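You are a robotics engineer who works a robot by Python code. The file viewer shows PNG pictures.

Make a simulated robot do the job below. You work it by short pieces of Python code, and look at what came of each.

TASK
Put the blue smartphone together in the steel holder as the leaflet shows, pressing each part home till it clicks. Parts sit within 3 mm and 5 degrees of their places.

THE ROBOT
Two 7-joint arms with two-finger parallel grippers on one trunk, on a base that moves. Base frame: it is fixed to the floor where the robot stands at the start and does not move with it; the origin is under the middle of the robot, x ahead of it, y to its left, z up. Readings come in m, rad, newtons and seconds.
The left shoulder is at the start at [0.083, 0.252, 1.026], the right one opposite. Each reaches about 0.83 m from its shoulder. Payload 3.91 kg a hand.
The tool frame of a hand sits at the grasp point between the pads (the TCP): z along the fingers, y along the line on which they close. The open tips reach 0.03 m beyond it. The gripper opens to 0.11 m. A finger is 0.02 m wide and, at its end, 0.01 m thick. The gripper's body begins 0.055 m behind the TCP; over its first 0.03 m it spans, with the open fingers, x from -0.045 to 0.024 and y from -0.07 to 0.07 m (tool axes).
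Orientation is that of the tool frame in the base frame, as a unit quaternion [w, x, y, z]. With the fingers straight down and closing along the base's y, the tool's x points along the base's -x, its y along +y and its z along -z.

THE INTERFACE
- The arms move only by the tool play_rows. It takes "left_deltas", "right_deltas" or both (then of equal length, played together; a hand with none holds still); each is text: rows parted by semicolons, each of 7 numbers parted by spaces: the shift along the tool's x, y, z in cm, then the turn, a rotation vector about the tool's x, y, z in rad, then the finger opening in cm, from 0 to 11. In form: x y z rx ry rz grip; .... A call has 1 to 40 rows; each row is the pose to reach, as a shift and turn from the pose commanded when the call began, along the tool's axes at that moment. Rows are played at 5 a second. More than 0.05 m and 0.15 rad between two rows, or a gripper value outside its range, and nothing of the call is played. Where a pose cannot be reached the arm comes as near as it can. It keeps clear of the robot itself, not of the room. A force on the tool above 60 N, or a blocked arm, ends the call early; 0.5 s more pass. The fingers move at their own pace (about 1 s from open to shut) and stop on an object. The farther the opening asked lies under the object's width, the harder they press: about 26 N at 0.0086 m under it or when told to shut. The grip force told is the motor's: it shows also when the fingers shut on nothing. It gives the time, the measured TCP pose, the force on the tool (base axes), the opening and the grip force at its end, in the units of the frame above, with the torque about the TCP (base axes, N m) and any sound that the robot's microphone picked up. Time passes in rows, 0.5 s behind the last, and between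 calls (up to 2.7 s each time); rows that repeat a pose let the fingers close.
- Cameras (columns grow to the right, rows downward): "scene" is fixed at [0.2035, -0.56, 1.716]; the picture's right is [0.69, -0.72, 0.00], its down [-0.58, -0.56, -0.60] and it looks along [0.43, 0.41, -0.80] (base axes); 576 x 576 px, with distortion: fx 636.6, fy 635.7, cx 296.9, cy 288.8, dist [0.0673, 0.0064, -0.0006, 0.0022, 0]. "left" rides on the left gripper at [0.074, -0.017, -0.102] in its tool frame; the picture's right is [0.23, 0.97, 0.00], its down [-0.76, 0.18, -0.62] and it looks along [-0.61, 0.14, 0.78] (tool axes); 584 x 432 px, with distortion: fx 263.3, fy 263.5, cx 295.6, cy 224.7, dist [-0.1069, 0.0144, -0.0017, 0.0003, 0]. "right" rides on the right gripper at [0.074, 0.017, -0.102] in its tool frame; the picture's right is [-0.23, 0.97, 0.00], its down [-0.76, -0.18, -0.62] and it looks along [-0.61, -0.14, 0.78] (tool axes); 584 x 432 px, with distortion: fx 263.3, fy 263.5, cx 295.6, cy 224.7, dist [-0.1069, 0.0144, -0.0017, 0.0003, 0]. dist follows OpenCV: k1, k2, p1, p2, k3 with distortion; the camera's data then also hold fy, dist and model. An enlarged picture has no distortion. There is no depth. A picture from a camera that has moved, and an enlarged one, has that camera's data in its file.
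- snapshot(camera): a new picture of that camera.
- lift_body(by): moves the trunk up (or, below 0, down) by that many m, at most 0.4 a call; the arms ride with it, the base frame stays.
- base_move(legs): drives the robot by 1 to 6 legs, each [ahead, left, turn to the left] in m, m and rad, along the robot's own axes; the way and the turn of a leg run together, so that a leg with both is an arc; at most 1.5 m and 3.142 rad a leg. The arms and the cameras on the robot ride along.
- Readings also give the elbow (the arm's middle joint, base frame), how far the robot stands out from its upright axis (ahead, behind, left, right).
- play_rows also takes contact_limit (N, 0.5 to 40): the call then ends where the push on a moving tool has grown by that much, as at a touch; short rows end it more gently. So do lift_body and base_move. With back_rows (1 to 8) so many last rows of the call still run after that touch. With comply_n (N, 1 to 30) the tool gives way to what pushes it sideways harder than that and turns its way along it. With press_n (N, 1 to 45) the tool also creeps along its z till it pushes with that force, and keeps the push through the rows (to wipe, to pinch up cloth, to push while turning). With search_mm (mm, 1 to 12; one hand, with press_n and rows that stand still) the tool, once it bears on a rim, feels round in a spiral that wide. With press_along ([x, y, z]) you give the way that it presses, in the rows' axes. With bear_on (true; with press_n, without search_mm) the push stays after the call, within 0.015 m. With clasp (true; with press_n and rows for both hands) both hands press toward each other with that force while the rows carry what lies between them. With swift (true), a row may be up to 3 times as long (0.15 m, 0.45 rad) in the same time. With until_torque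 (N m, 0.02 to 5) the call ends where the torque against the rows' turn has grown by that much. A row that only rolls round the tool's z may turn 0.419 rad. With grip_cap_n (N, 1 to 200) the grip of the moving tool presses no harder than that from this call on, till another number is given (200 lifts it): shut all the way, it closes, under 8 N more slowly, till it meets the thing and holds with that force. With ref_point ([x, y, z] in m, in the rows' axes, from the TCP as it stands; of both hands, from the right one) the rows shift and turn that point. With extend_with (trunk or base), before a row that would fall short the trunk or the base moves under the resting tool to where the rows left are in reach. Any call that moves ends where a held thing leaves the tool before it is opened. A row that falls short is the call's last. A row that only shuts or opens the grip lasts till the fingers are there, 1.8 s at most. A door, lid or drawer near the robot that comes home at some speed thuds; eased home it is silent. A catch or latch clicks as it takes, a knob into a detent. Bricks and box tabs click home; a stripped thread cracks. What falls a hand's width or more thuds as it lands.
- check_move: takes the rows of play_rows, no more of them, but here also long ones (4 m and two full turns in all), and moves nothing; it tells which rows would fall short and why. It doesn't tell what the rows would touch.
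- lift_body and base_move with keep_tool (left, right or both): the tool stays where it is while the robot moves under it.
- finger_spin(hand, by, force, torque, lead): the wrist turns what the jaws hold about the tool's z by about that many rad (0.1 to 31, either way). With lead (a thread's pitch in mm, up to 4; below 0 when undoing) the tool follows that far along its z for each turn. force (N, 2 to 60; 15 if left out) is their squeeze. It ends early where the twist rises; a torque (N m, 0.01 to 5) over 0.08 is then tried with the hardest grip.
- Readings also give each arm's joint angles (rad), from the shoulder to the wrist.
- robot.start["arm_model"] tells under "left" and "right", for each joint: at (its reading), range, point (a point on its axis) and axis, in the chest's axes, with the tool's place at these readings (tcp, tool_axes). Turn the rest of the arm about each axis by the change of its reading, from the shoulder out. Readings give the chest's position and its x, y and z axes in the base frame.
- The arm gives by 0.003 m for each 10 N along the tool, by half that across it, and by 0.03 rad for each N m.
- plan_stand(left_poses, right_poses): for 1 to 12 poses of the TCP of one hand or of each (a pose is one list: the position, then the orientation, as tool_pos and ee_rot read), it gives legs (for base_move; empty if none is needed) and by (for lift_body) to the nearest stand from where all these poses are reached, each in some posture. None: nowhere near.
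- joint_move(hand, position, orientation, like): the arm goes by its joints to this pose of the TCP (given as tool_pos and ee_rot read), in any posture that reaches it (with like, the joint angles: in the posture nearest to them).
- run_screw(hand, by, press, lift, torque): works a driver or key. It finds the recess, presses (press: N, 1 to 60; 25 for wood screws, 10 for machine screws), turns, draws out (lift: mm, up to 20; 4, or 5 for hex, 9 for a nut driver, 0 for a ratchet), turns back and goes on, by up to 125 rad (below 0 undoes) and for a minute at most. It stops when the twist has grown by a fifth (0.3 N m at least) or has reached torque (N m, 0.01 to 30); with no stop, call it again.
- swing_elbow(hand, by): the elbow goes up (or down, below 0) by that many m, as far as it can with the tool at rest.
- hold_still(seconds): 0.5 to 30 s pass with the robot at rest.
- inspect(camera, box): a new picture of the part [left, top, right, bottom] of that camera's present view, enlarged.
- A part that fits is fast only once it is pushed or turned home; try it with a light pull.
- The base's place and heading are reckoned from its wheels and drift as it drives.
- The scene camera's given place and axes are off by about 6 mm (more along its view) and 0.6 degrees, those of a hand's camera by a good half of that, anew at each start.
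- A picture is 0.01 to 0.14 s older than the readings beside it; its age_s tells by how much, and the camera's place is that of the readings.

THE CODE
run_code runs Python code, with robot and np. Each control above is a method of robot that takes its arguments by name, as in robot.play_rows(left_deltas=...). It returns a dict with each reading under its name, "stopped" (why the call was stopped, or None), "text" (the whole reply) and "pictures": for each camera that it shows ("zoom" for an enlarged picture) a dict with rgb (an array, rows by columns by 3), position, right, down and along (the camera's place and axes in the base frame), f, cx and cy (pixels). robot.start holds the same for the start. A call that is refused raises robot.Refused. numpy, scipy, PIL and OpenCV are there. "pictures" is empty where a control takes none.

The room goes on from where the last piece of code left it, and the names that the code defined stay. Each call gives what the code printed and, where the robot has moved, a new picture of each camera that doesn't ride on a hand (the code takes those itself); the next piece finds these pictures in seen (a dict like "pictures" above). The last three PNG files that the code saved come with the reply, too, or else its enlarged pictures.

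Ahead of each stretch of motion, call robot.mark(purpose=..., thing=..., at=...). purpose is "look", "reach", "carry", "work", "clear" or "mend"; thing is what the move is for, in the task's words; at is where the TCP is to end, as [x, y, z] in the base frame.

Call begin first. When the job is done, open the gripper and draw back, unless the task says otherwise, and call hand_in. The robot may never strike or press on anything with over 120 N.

Request:
begin()

```text
The code runs in /workdir/runs/start0.
time_s: 0.0
left_tool_pos: [0.4308, 0.0439, 1.1235]
left_ee_rot: [0.0, -0.001, 1.0, 0.0]
left_wrist_force: [0.0, -0.9, -0.3]
left_wrist_torque: [0.01, 0.01, 0.04]
left_finger_gap: 0.1101
left_gripper_force: 0.0
left_joint angles: [2.592, 0.265, -1.21, 1.566, 2.019, -2.011, 1.48]
left_elbow: [0.3798, 0.31, 1.1699]
right_tool_pos: [0.3339, -0.273, 1.1694]
right_ee_rot: [0.0, 0.0, 1.0, 0.0]
right_wrist_force: [-0.3, 0.4, -1.2]
right_wrist_torque: [0.0, -0.03, -0.04]
right_finger_gap: 0.11
right_gripper_force: 0.0
right_joint angles: [0.588, 2.377, 0.721, 1.913, 2.574, -1.751, 0.764]
right_elbow: [0.1069, -0.4697, 1.2808]
trunk travel left (down, up): [-0.286, 0.228]
robot x, y, heading: [-0.0008, 0.0004, -0.004]
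stands out: [0.48, 0.317, 0.384, 0.549]
chest position: [0.0662, -0.0005, 1.0377]
chest axes: [[0.8259, 0.0, -0.5639], [0.0, 1.0, 0.0], [0.5639, 0.0, 0.8259]]
at 0 s; pictures: scene
```

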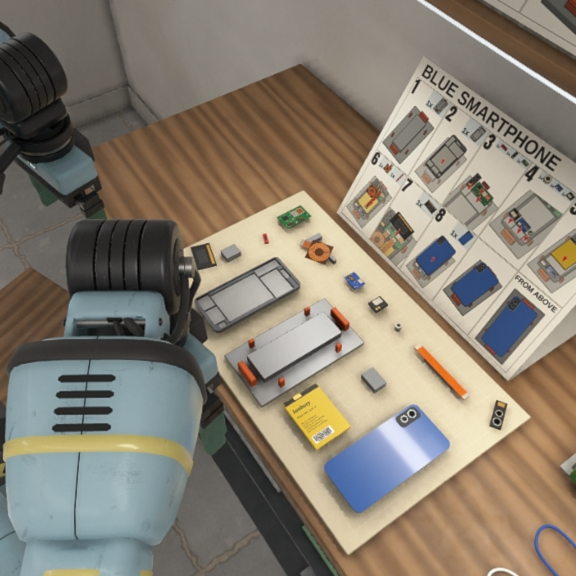

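```python
from PIL import Image
import json
print(robot.start.keys())
print(robot.start['pictures'].keys())
for k,v in robot.start['pictures']['scene'].items():
    if k!='rgb': print(k,v)
def save(p,name):
    Image.fromarray(np.asarray(p['rgb']).astype(np.uint8)).save(name)
r=robot.inspect(camera='scene',box=[330,50,576,390])
print(r['text']); print(r['pictures']['zoom']['rgb'].shape)
save(r['pictures']['zoom'],'a.png')
r=robot.snapshot(camera='left'); save(r['pictures']['left'],'b.png')
r=robot.snapshot(camera='right'); save(r['pictures']['right'],'c.png')
```

```text
dict_keys(['stopped', 'text', 'time_s', 'left_tool_pos', 'left_ee_rot', 'left_wrist_force', 'left_wrist_torque', 'left_finger_gap', 'left_gripper_force', 'left_joint angles', 'left_elbow', 'right_tool_pos', 'right_ee_rot', 'right_wrist_force', 'right_wrist_torque', 'right_finger_gap', 'right_gripper_force', 'right_joint angles', 'right_elbow', 'trunk travel left (down, up)', 'robot x, y, heading', 'stands out', 'chest position', 'chest axes', 'pictures', 'arm_model'])
dict_keys(['scene', 'right', 'left'])
position [ 0.2035 -0.56    1.716 ]
right [ 0.6927 -0.7212  0.    ]
down [-0.5785 -0.5557 -0.5971]
along [ 0.4306  0.4136 -0.8022]
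f 636.6
cx 296.9
cy 288.8
fy 635.7
dist [ 0.0673  0.0064 -0.0006  0.0022  0.    ]
model radial
age_s 0.107
1.70 times; it has an f, cx and cy of its own
(576, 576, 3)
at 0 s; pictures: a.png, b.png, c.png
```

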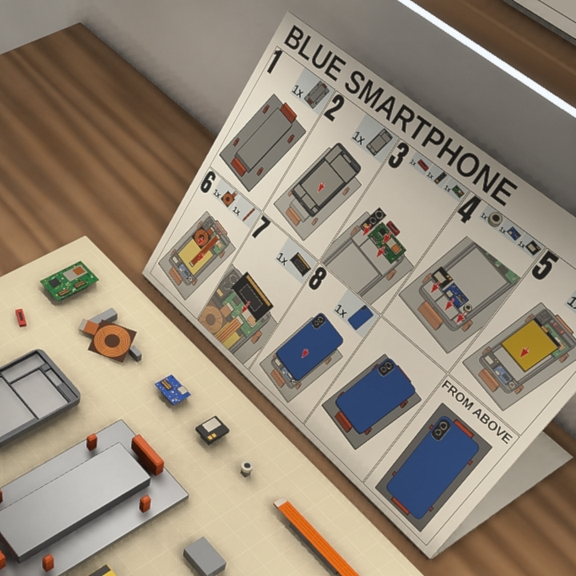

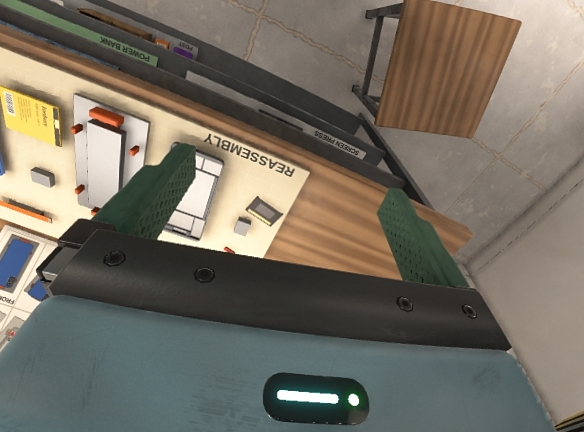

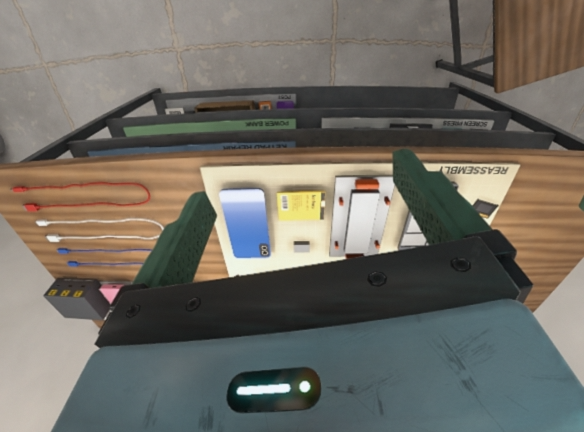

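```python
def zoom(cam,box,name=None):
    r=robot.inspect(camera=cam,box=[float(b) for b in box]); p=r['pictures']['zoom']
    if name: save(p,name)
    return p
def zc(cam,cx,cy,half,name=None):
    return zoom(cam,[cx-half,cy-half,cx+half,cy+half],name)
z1=zc('scene',415,122,50,'a.png')
z2=zc('scene',452,150,50,'b.png')
z3=zc('scene',487,182,50,'c.png')
```

```text
at 0 s; pictures: a.png, b.png, c.png
```

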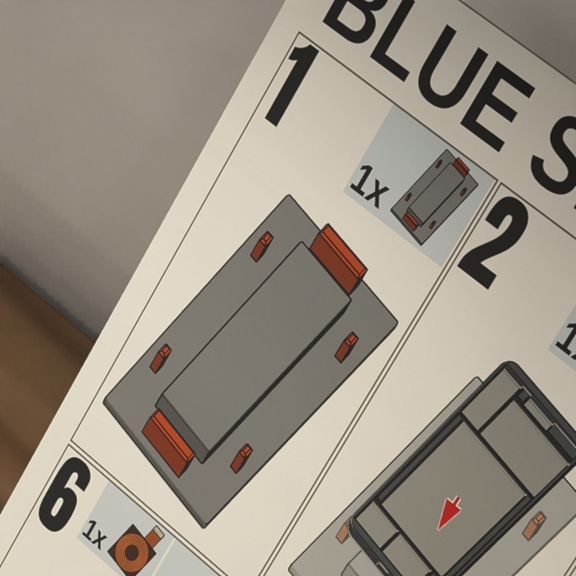

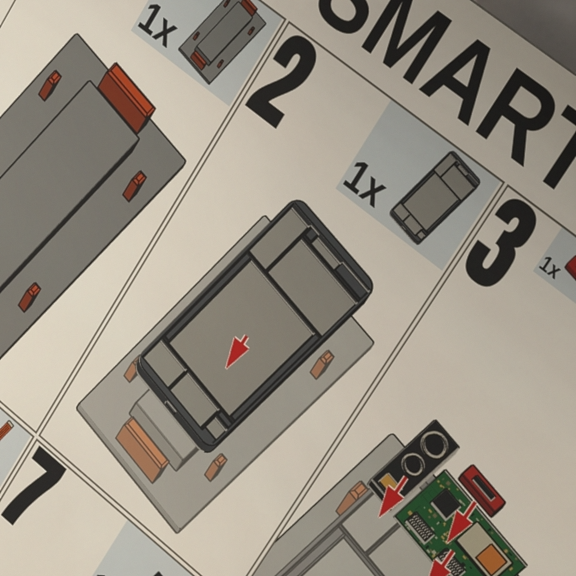

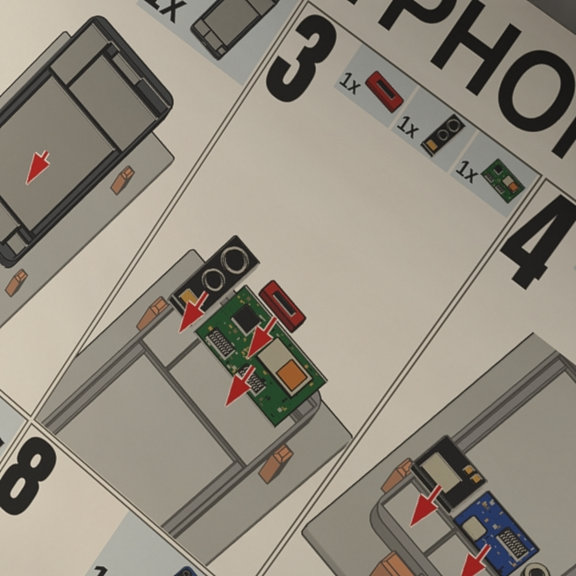

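```python
z4=zc('scene',528,205,48,'a.png')
z5=zc('scene',530,255,46,'b.png')
z6=zc('scene',378,190,48,'c.png')
```

```text
at 0 s; pictures: a.png, b.png, c.png
```

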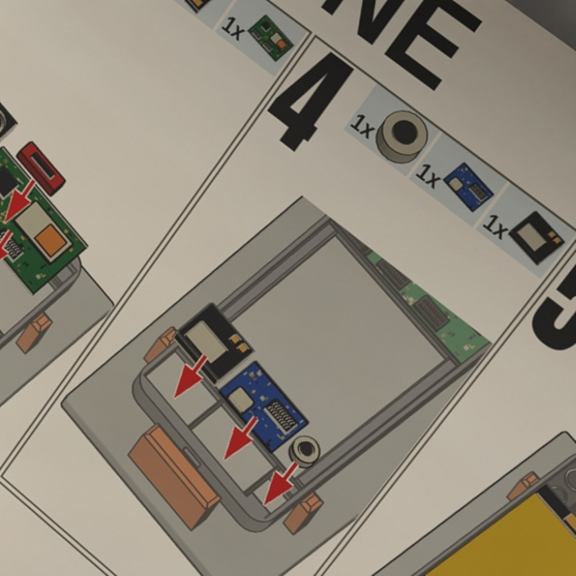

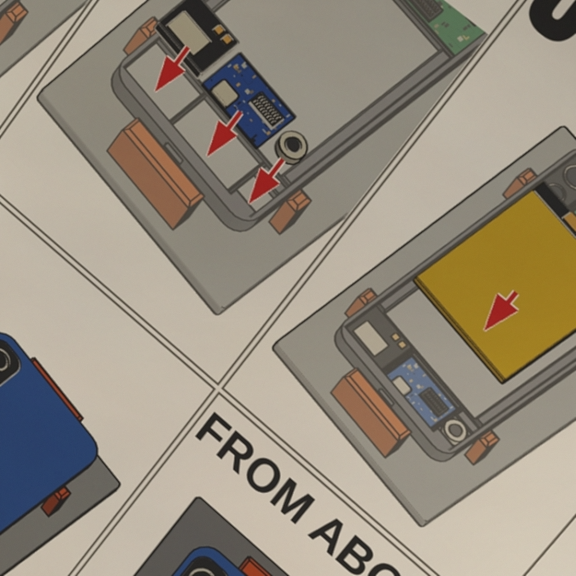

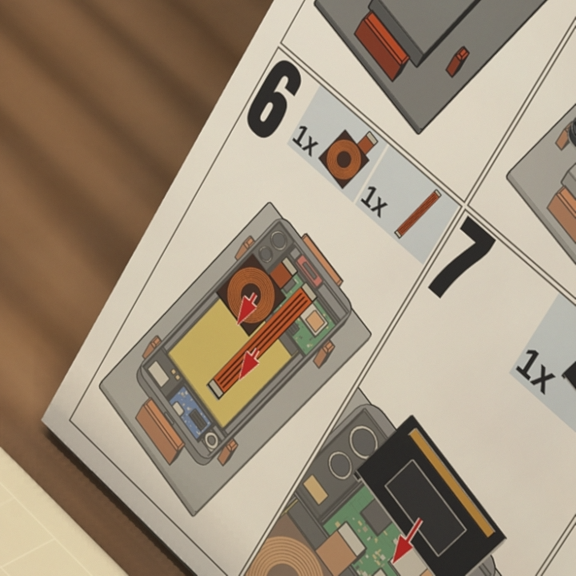

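```python
z7=zc('scene',403,222,48,'a.png')
z8=zc('scene',445,255,48,'b.png')
z9=zc('scene',500,310,64,'c.png')
```

```text
at 0 s; pictures: a.png, b.png, c.png
```

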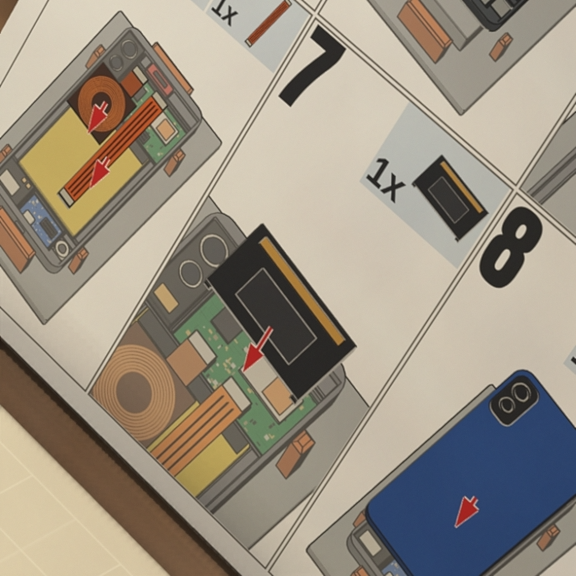

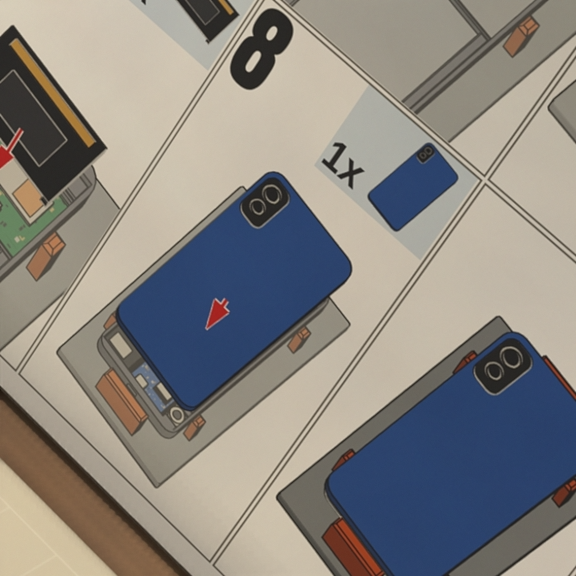

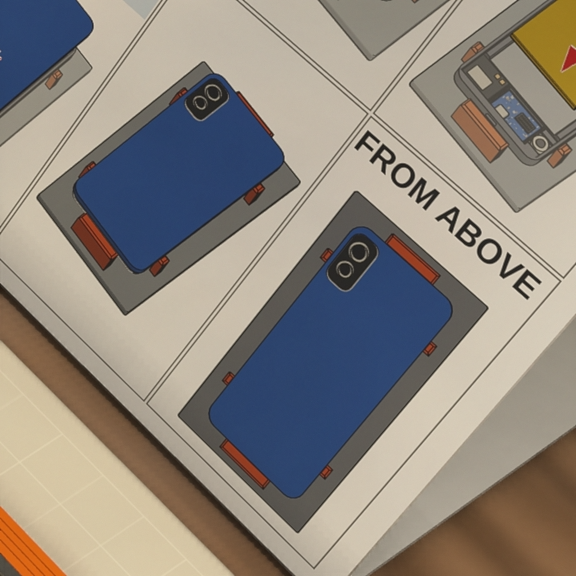

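```python
pa=zc('scene',245,275,64,'a.png')
pb=zc('scene',310,235,48,'b.png')
pc=zc('scene',380,305,48,'c.png')
```

```text
at 0 s; pictures: a.png, b.png, c.png
```

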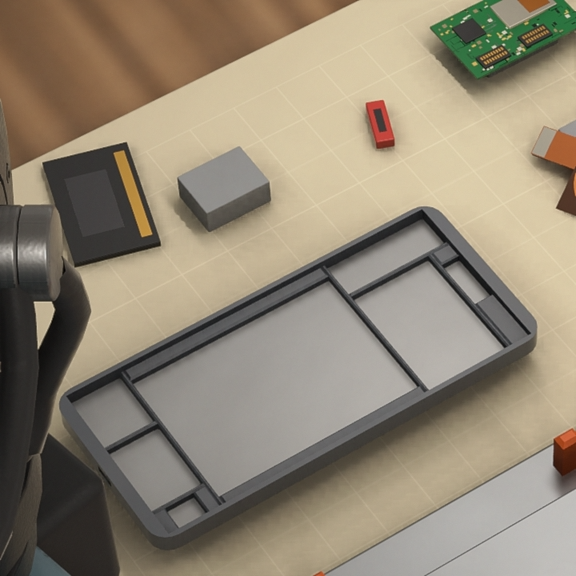

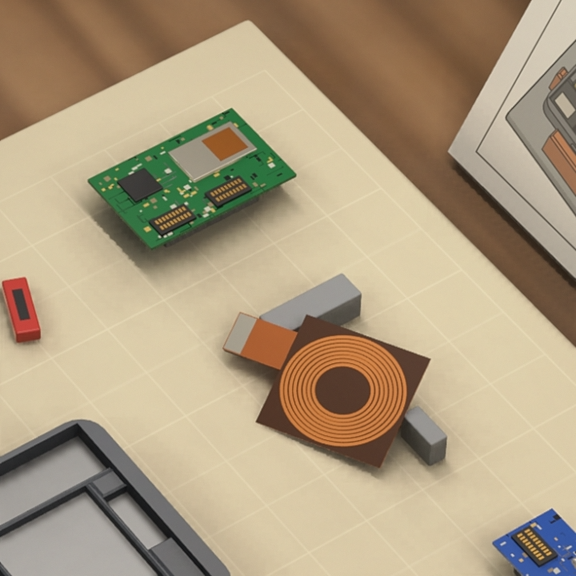

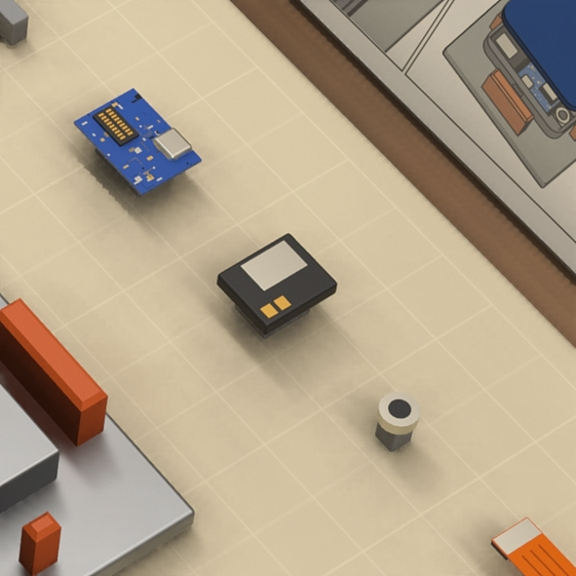

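```python
pd=zc('scene',293,350,75,'a.png')
pe=zc('scene',340,405,56,'b.png')
pf=zc('scene',463,390,56,'c.png')
```

```text
at 0 s; pictures: a.png, b.png, c.png
```

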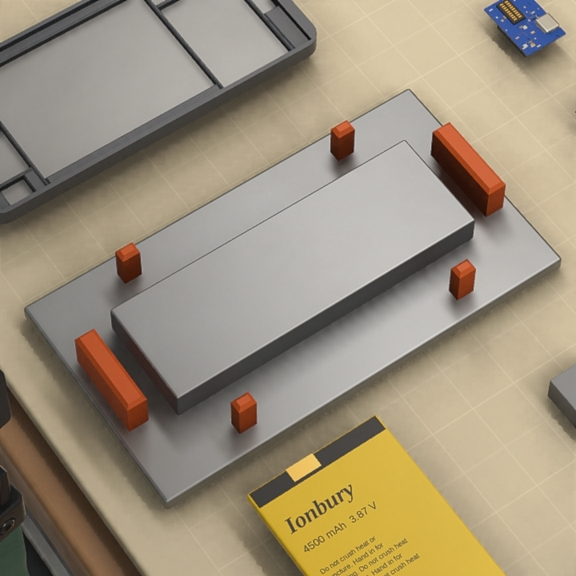

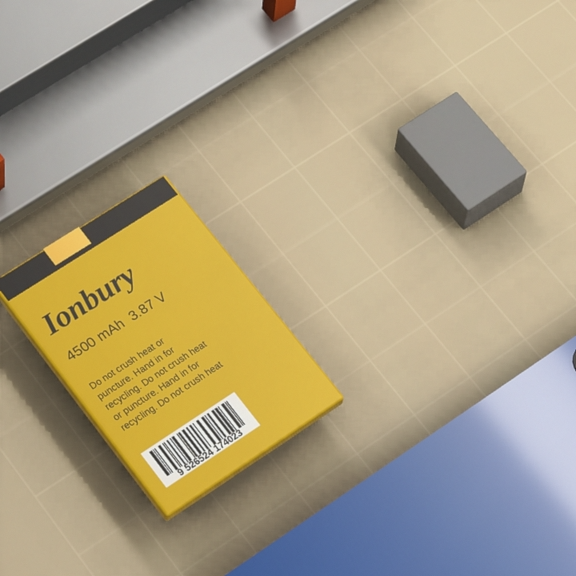

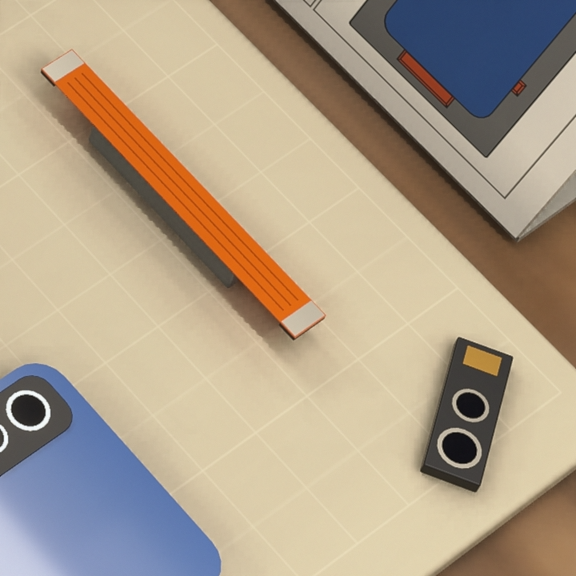

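```python
import cv2
from scipy.spatial.transform import Rotation as Rot
print({k:v for k,v in pa.items() if k!='rgb'})
for c in ['left','right']:
    print({k:v for k,v in robot.start['pictures'][c].items() if k!='rgb'})
print(robot.start['arm_model'])
L0=zoom('left',[0,50,200,250],'a.png')
L1=zoom('left',[140,110,320,290],'b.png')
R0=zoom('right',[200,120,420,300],'c.png')
print({k:v for k,v in L0.items() if k!='rgb'},L0['rgb'].shape)
```

```text
{'position': array([ 0.2035, -0.56  ,  1.716 ]), 'right': array([ 0.6927, -0.7212,  0.    ]), 'down': array([-0.5785, -0.5557, -0.5971]), 'along': array([ 0.4306,  0.4136, -0.8022]), 'f': 2863.1, 'cx': 521.1, 'cy': 349.8, 'age_s': 0.107}
{'position': array([0.3566, 0.0263, 1.2238]), 'right': array([-2.294e-01,  9.733e-01,  7.000e-04]), 'down': array([0.7621, 0.1792, 0.6221]), 'along': array([ 0.6055,  0.1434, -0.7829]), 'f': 263.3, 'cx': 295.6, 'cy': 224.7, 'fy': 263.5, 'dist': array([-0.1069,  0.0144, -0.0017,  0.0003,  0.    ]), 'model': 'radial', 'age_s': 0.131}
{'position': array([ 0.2585, -0.2573,  1.2715]), 'right': array([ 2.276e-01,  9.738e-01, -6.000e-04]), 'down': array([ 0.7609, -0.1774,  0.6241]), 'along': array([ 0.6076, -0.1425, -0.7814]), 'f': 263.3, 'cx': 295.6, 'cy': 224.7, 'fy': 263.5, 'dist': array([-0.1069,  0.0144, -0.0017,  0.0003,  0.    ]), 'model': 'radial', 'age_s': 0.13}
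{'left': {'at': [2.59164, 0.26546, -1.20864, 1.56573, 2.01987, -2.0101, 1.48039], 'range': [[-1.15192, 2.96706], [-0.40143, 2.56563], [-2.56563, 2.56563], [0.03491, 2.51327], [-2.86234, 2.86234], [-2.00713, 2.00713], [-3.00197, 3.00197]], 'point': [[0.02, 0.182, 0.0], [0.02, 0.252, 0.0], [0.0704, 0.2782, 0.0821], [0.1826, 0.3122, 0.2856], [0.181, 0.2317, 0.3494], [0.1452, 0.0434, 0.4326], [0.1762, 0.0434, 0.3872]], 'axis': [[0.0, -1.0, 0.0], [-0.8525, 0.0, 0.5227], [-0.5044, -0.2623, -0.8227], [0.8458, -0.3419, -0.4095], [0.1713, 0.9011, -0.3985], [-0.8224, -0.092, -0.5615], [-0.5639, 0.0004, 0.8259]], 'slides': [False, False, False, False, False, False, False], 'tcp': [0.2523, 0.0434, 0.2757], 'tool_axes': [[-0.8259, -0.0018, -0.5639], [-0.0013, 1.0, -0.0013], [0.5639, -0.0004, -0.8259]]}, 'right': {'at': [0.58853, 2.37661, 0.72012, 1.91375, 2.57488, -1.75144, 0.76428], 'range': [[-1.15192, 2.96706], [-0.40143, 2.56563], [-2.56563, 2.56563], [0.03491, 2.51327], [-2.86234, 2.86234], [-2.00713, 2.00713], [-3.00197, 3.00197]], 'point': [[0.02, -0.182, 0.0], [0.02, -0.252, 0.0], [-0.02, -0.3211, 0.0599], [-0.1021, -0.4682, 0.2236], [-0.062, -0.416, 0.3026], [0.0393, -0.2738, 0.4172], [0.0703, -0.2738, 0.3718]], 'axis': [[0.0, -1.0, 0.0], [-0.8318, 0.0, -0.5551], [-0.4004, -0.6925, 0.6001], [-0.8375, 0.5423, 0.067], [0.4848, 0.6809, 0.5489], [0.5713, -0.7218, 0.3907], [0.5644, -0.0001, -0.8255]], 'slides': [False, False, False, False, False, False, False], 'tcp': [0.1465, -0.2738, 0.2604], 'tool_axes': [[-0.8255, -0.0001, -0.5644], [0.0, 1.0, -0.0002], [0.5644, -0.0001, -0.8255]]}}
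{'position': array([0.3566, 0.0263, 1.2238]), 'right': array([-2.294e-01,  9.733e-01,  7.000e-04]), 'down': array([0.7621, 0.1792, 0.6221]), 'along': array([ 0.6055,  0.1434, -0.7829]), 'f': 477.4, 'cx': 673.3, 'cy': 381.2, 'age_s': 0.131} (436, 584, 3)
at 0 s; pictures: a.png, b.png, c.png
```

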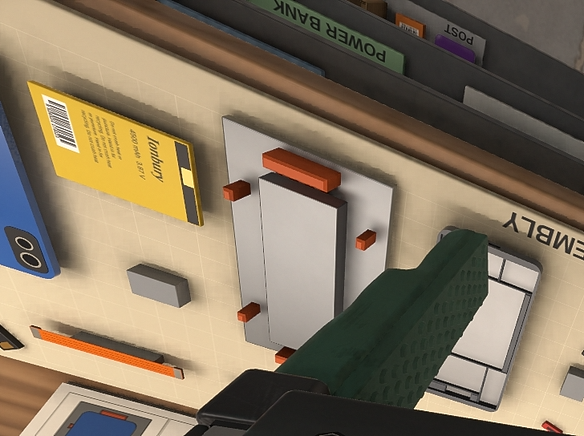

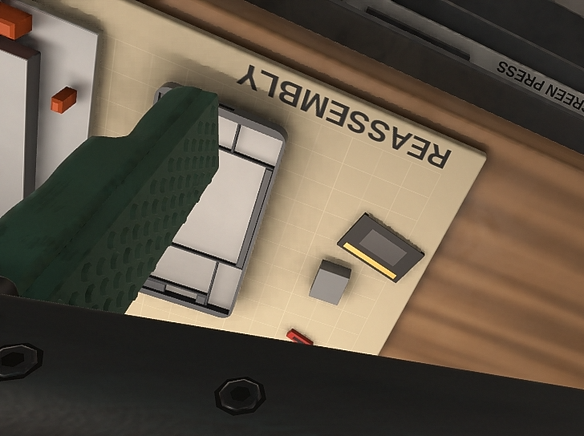

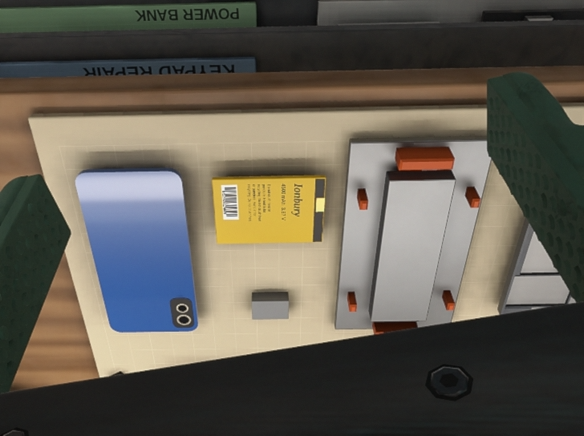

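```python
from PIL import ImageDraw
def camR(p):
    R=np.stack([p['right'],p['down'],p['along']],1).astype(float)
    u,s,vt=np.linalg.svd(R); return u@vt
def ray(p,uv):
    uv=np.atleast_2d(np.array(uv,float))
    K=np.array([[p['f'],0,p['cx']],[0,p.get('fy',p['f']),p['cy']],[0,0,1]])
    if 'dist' in p:
        n=cv2.undistortPointsIter(uv.reshape(-1,1,2),K,np.array(p['dist'],float),None,None,(3,50,1e-9)).reshape(-1,2)
    else:
        n=(uv-K[:2,2])/[K[0,0],K[1,1]]
    d=np.c_[n,np.ones(len(n))]@camR(p).T
    return d/np.linalg.norm(d,axis=1,keepdims=True)
def onz(p,uv,z):
    d=ray(p,uv); o=np.array(p['position'],float)
    return (o+d*((z-o[2])/d[:,2])[:,None]).squeeze()
def proj(p,X):
    X=np.atleast_2d(np.array(X,float)); c=(X-p['position'])@camR(p)
    x=c[:,0]/c[:,2]; y=c[:,1]/c[:,2]
    if 'dist' in p:
        k1,k2,p1,p2,k3=p['dist']; r2=x*x+y*y; s=1+k1*r2+k2*r2**2+k3*r2**3
        x,y=x*s+2*p1*x*y+p2*(r2+2*x*x), y*s+p1*(r2+2*y*y)+2*p2*x*y
    return np.c_[x*p['f']+p['cx'],y*p.get('fy',p['f'])+p['cy']].squeeze()
def tri(obs):
    A=np.zeros((3,3));b=np.zeros(3)
    for p,uv in obs:
        d=ray(p,uv)[0]; M=np.eye(3)-np.outer(d,d); A+=M; b+=M@p['position']
    X=np.linalg.solve(A,b)
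    res=[np.linalg.norm(np.cross(X-p['position'],ray(p,uv)[0]))*1000 for p,uv in obs]
    return X,np.round(res,1)
np.set_printoptions(precision=4,suppress=True,linewidth=160)
# holder base plate corners
print(tri([(pd,(167,500)),(L0,(223,117)),(R0,(351,142))]))
print(tri([(pd,(24,310)),(L0,(393,187))]))
print(tri([(pd,(561,258)),(L0,(245,341)),(R0,(335,329))]))
print(tri([(pe,(167,515)),(L0,(27,81)),(R0,(212,178))]))
print(tri([(pe,(343,401)),(L0,(54,174)),(R0,(217,243))]))
print(tri([(pa,(43,158)),(L1,(424,253))]))
print(tri([(pa,(129,143)),(L1,(394,282))]))
```

```text
(array([ 0.4729, -0.2381,  0.8839]), array([7.5, 4.4, 3.9]))
(array([ 0.4904, -0.1374,  0.8839]), array([6.7, 6.7]))
(array([ 0.6534, -0.2758,  0.8866]), array([6. , 4.6, 3.4]))
(array([ 0.4768, -0.3407,  0.8891]), array([6.8, 4.2, 3. ]))
(array([ 0.5332, -0.3527,  0.8906]), array([7. , 4.2, 3.2]))
(array([0.5906, 0.061 , 0.892 ]), array([4.6, 4.6]))
(array([0.6198, 0.0452, 0.8907]), array([5.7, 5.7]))
at 0 s; pictures: none, as the robot has not moved
```

```python
def zh(cam,cx,cy,s,name=None):
    # hand cam zoom by factor s
    w=584/s/2;h=432/s/2
    cx=min(max(cx,w),584-w); cy=min(max(cy,h),432-h)
    return zoom(cam,[cx-w,cy-h,cx+w,cy+h],name)
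def tile(ims,name,cols=2):
    ims=[np.asarray(i['rgb'] if isinstance(i,dict) else i).astype(np.uint8) for i in ims]
    h=max(i.shape[0] for i in ims); w=max(i.shape[1] for i in ims)
    rows=(len(ims)+cols-1)//cols
    o=np.zeros((rows*h,cols*w,3),np.uint8)
    for k,i in enumerate(ims): o[(k//cols)*h:(k//cols)*h+i.shape[0],(k%cols)*w:(k%cols)*w+i.shape[1]]=i
    Image.fromarray(o).save(name)
def gam(p,g=0.6):
    a=np.asarray(p['rgb'] if isinstance(p,dict) else p)
    return (255*(a/255.)**g).astype(np.uint8)
RfA=zh('right',190,215,6); RfB=zh('right',415,175,6)
LfA=zh('left',175,168,6); LfB=zh('left',398,212,6)
tile([gam(RfA),gam(RfB),gam(LfA),gam(LfB)],'a.png')
s1=zc('scene',70,185,48); s2=zc('scene',215,420,48)
tile([gam(s1),gam(s2)],'b.png')
```

```text
at 0 s; pictures: a.png, b.png
```

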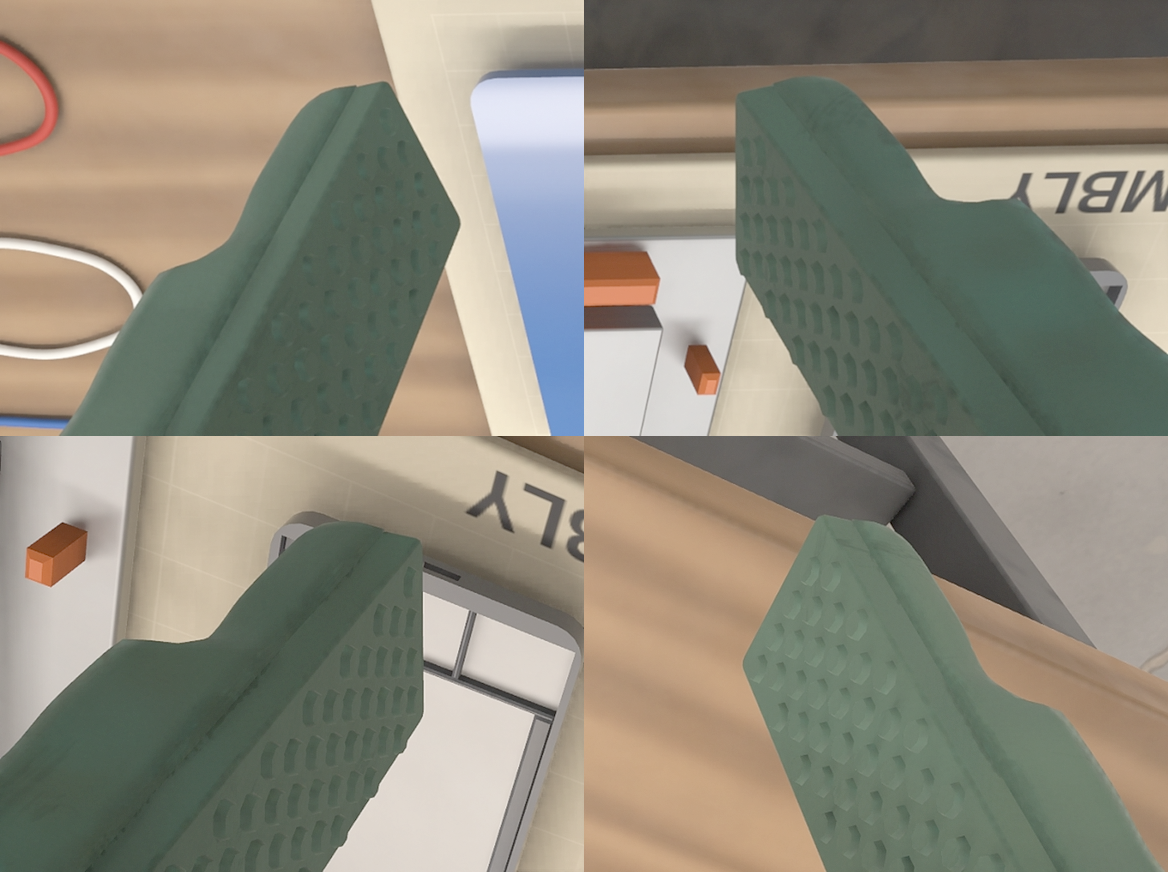

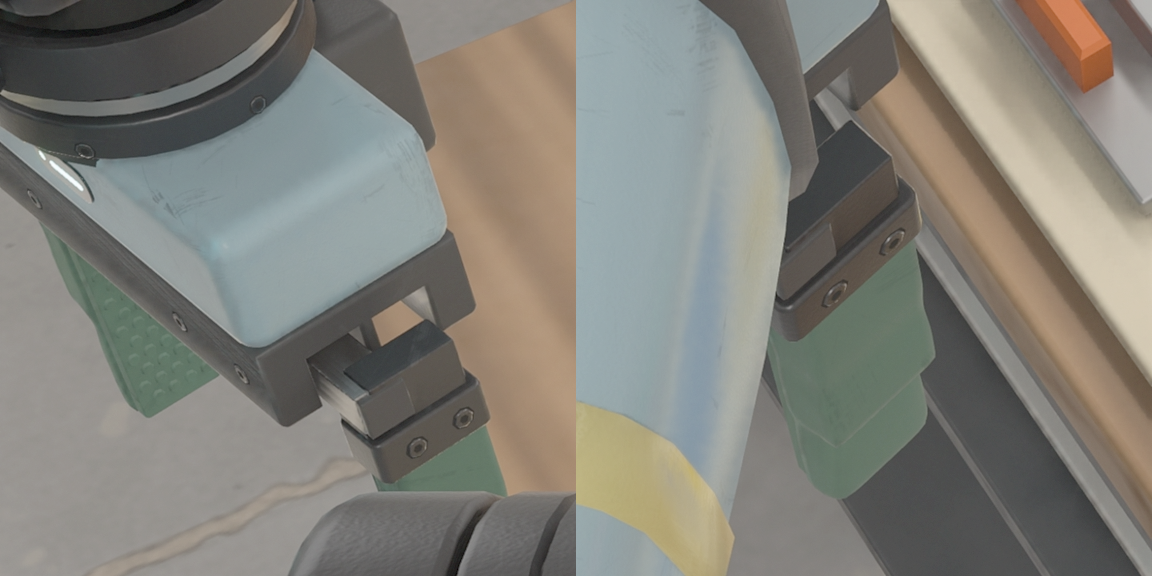

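```python
def qR(q): return Rot.from_quat([q[1],q[2],q[3],q[0]]).as_matrix()
def pose(r,h): return np.array(r[h+'_tool_pos'],float),qR(r[h+'_ee_rot'])
S=robot.start
print(repr(S['right_tool_pos']),repr(S['right_ee_rot']),repr(S['pictures']['right']['right'].tolist()))
def onplane_tool(p,uv,t,R,axis,val):
    d=ray(p,uv)@R; o=(p['position']-t)@R
    return o+d*((val-o[axis])/d[:,axis])[:,None]
t,R=pose(S,'right')
print('cam in tool',(RfA['position']-t)@R, R.T@camR(RfA))
print(onplane_tool(RfA,[(388,81),(461,222)],t,R,1,-0.055))
print(onplane_tool(RfB,[(736-584,93),(736-584,268)],t,R,1,0.055))
t,R=pose(S,'left')
print('cam in tool',(LfA['position']-t)@R, R.T@camR(LfA))
print(onplane_tool(LfA,[(422,539-436),(423,713-436)],t,R,1,-0.055))
print(onplane_tool(LfB,[(818-584,514-436),(742-584,664-436)],t,R,1,0.055))
r=robot.snapshot(camera='right'); print(r.keys(), r['text'])
r=robot.inspect(camera='right',box=[0,0,100,100]); print(r.keys(), r['text'])
```

```text
[0.3339, -0.273, 1.1694] [0.0, 0.0, 1.0, 0.0] [0.2276, 0.9738, -0.0006]
cam in tool [ 0.0754  0.0157 -0.1021] [[-0.2276 -0.7609 -0.6076]
 [ 0.9738 -0.1774 -0.1425]
 [ 0.0006 -0.6241  0.7814]]
[[ 0.0094 -0.055   0.0305]
 [-0.0091 -0.055   0.0304]]
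[[ 0.0071  0.055   0.0354]
 [-0.0131  0.055   0.0354]]
cam in tool [ 0.0742 -0.0175 -0.1003] [[ 0.2275 -0.7625 -0.6057]
 [ 0.9738  0.1777  0.1421]
 [-0.0007 -0.6222  0.7829]]
[[ 0.0147 -0.055   0.0255]
 [-0.0031 -0.055   0.0254]]
[[ 0.0103  0.055   0.0343]
 [-0.009   0.055   0.0337]]
dict_keys(['stopped', 'text', 'taken', 'pictures']) taken
dict_keys(['stopped', 'text', '3.13 times; it has an f, cx and cy of its own', 'pictures']) 3.13 times; it has an f, cx and cy of its own
at 0 s; pictures: 030_zoom.png
```

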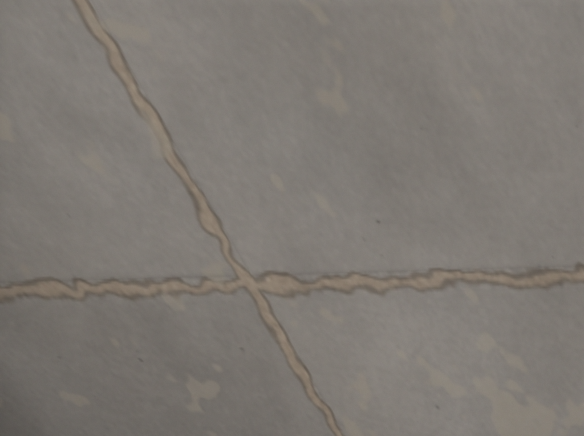

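```python
import time
def mosaic(cam,box,s=6):
    W,H=(576,576) if cam=='scene' else (584,432)
    w,h=W/s,H/s
    nx=max(1,int(np.ceil((box[2]-box[0]-w)/(w*0.9)))+1); ny=max(1,int(np.ceil((box[3]-box[1]-h)/(h*0.9)))+1)
    ps=[]
    for y in np.linspace(box[1],max(box[1],box[3]-h),ny):
        for x in np.linspace(box[0],max(box[0],box[2]-w),nx):
            ps.append(zoom(cam,[x,y,x+w,y+h]))
    f=(636.6 if cam=='scene' else 263.3)*s
    x0=min(-p['cx']/p['f'] for p in ps); x1=max((p['rgb'].shape[1]-p['cx'])/p['f'] for p in ps)
    y0=min(-p['cy']/p['f'] for p in ps); y1=max((p['rgb'].shape[0]-p['cy'])/p['f'] for p in ps)
    OW,OH=int((x1-x0)*f),int((y1-y0)*f); cx,cy=-x0*f,-y0*f
    acc=np.zeros((OH,OW,3),np.float32); wt=np.zeros((OH,OW),np.float32)
    for p in ps:
        k=f/p['f']; M=np.array([[k,0,cx-k*p['cx']],[0,k,cy-k*p['cy']]])
        hh,ww=p['rgb'].shape[:2]
        m=np.minimum.outer(np.minimum(np.arange(hh),hh-1-np.arange(hh)),np.minimum(np.arange(ww),ww-1-np.arange(ww))).astype(np.float32); m=np.clip(m-1,0,30)
        mw=cv2.warpAffine(m,M,(OW,OH))
        acc+=cv2.warpAffine(np.asarray(p['rgb']).astype(np.float32),M,(OW,OH),flags=cv2.INTER_CUBIC,borderMode=cv2.BORDER_REPLICATE)*mw[...,None]; wt+=mw
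    o={k:ps[0][k] for k in ['position','right','down','along']}
    o.update(rgb=np.clip(acc/np.maximum(wt,1e-6)[...,None],0,255).astype(np.uint8),f=f,cx=cx,cy=cy,cam=cam)
    return o
t0=time.time()
MS0=mosaic('scene',[170,180,540,560]); print(time.time()-t0,MS0['rgb'].shape)
def ortho(p,c,z,size,res=0.0005,yaw=0.0):
    # picture up = direction yaw (u), picture left = v
    W,H=int(round(size[0]/res)),int(round(size[1]/res))
    jj,ii=np.meshgrid(np.arange(W),np.arange(H))
    u=(H/2-ii)*res; v=(W/2-jj)*res
    X=np.c_[(c[0]+u*np.cos(yaw)-v*np.sin(yaw)).ravel(),(c[1]+u*np.sin(yaw)+v*np.cos(yaw)).ravel(),np.full(W*H,z)]
    uv=proj(p,X).astype(np.float32).reshape(H,W,2)
    return cv2.remap(np.asarray(p['rgb']),uv[...,0],uv[...,1],cv2.INTER_CUBIC)
Image.fromarray(ortho(MS0,(0.62,-0.22),0.88,(0.66,0.40),0.0005,np.radians(-11.8))).save('a.png')
```

```text
37.676547050476074 (2268, 2207, 3)
at 0 s; pictures: a.png
```

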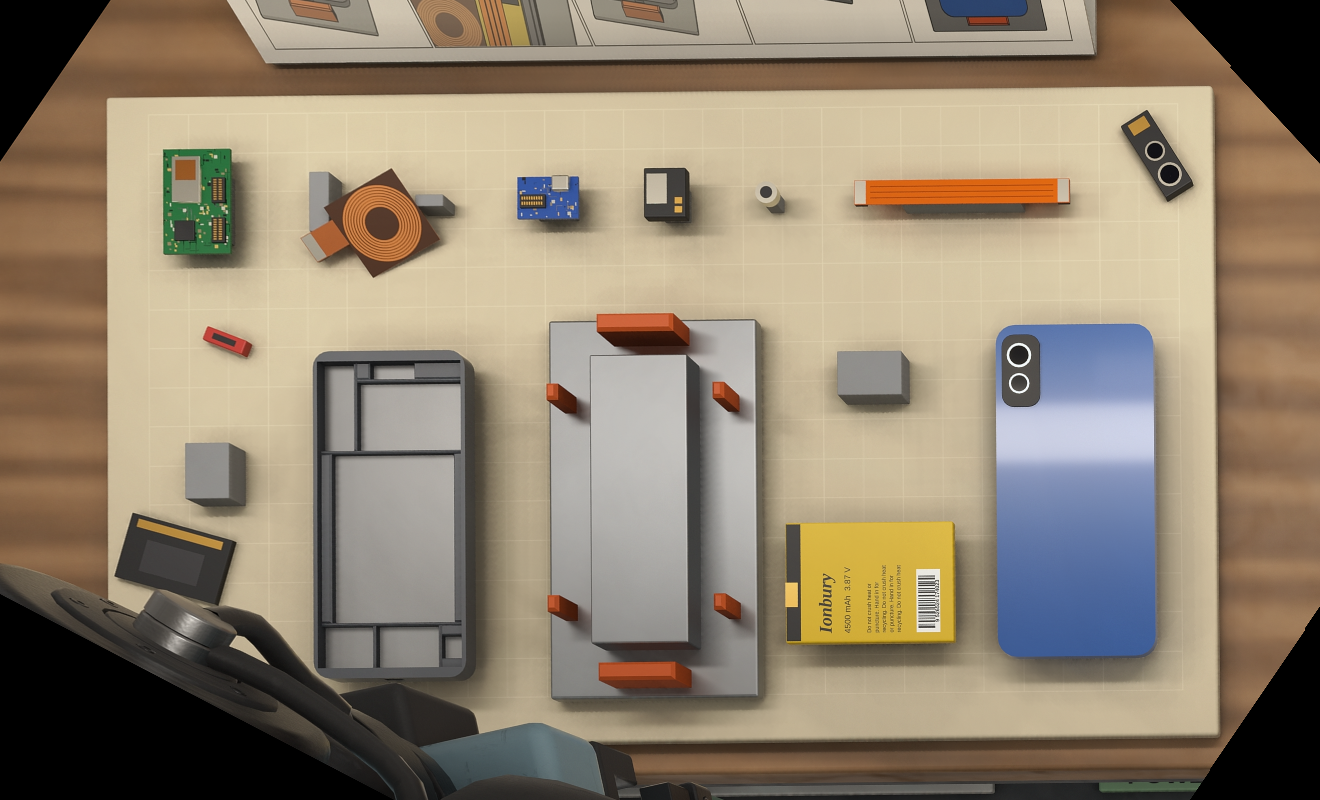

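```python
ML=mosaic('scene',[330,50,576,385])
Image.fromarray(ML['rgb']).save('a.png'); print(ML['rgb'].shape)
```

```text
(1999, 1459, 3)
at 0 s; pictures: a.png
```

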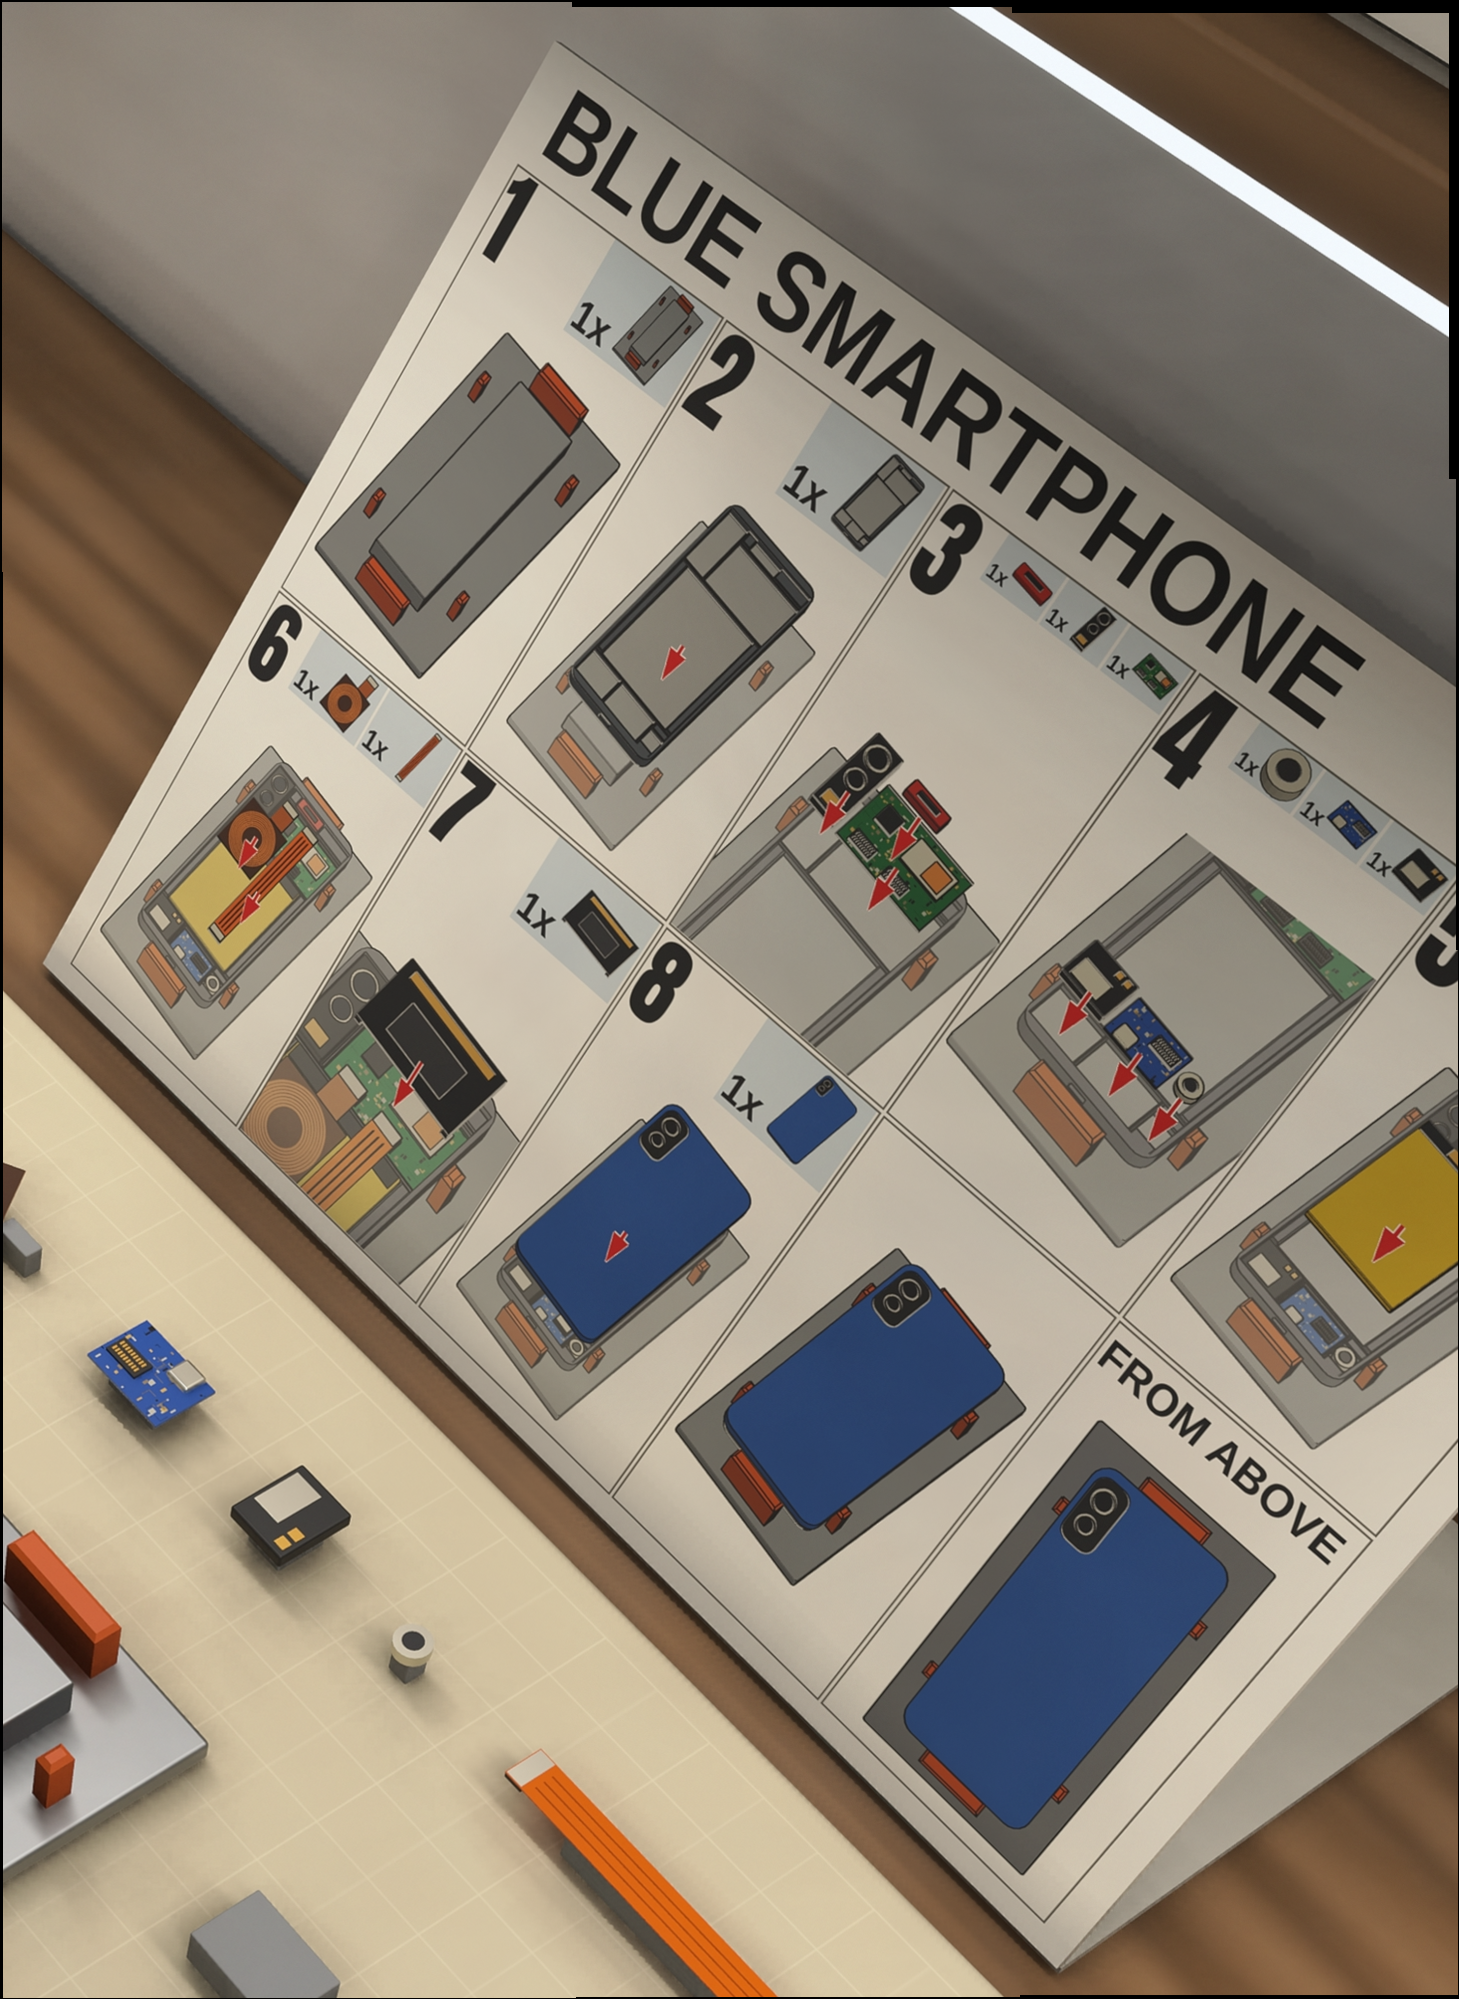

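```python
A=onz(ML,(44,965),0.88);B=onz(ML,(1057,1968),0.88)
e1=(B-A)/np.linalg.norm(B-A); d=ray(ML,(556,42))[0]; o=ML['position']
C=o+d*((A-o)@e1)/(d@e1); e2=(C-A)/np.linalg.norm(C-A); print(A,B,C,np.linalg.norm(B-A),np.linalg.norm(C-A))
LEAF=(A,B,C)
res=0.00012; W=int(np.linalg.norm(B-A)/res);H=int(np.linalg.norm(C-A)/res)
jj,ii=np.meshgrid(np.arange(W),np.arange(H))
X=C+jj.reshape(-1,1)*res*e1-ii.reshape(-1,1)*res*e2
uv=proj(ML,X).astype(np.float32).reshape(H,W,2)
LF=cv2.remap(ML['rgb'],uv[...,0],uv[...,1],cv2.INTER_CUBIC); LF=gam(LF,0.75); print(LF.shape)
Image.fromarray(LF[int(H*.13):int(H*.56),int(W*.2):int(W*.6)]).save('a.png')
Image.fromarray(LF[int(H*.13):int(H*.56),int(W*.58):]).save('b.png')
Image.fromarray(LF[int(H*.55):,0:int(W*.42)]).save('c.png')
```

```text
[ 0.8251 -0.0623  0.88  ] [ 0.7453 -0.4679  0.88  ] [ 0.9729 -0.0914  1.1346] 0.4133594307529732 0.2957925628465354
(2464, 3444, 3)
at 0 s; pictures: a.png, b.png, c.png
```

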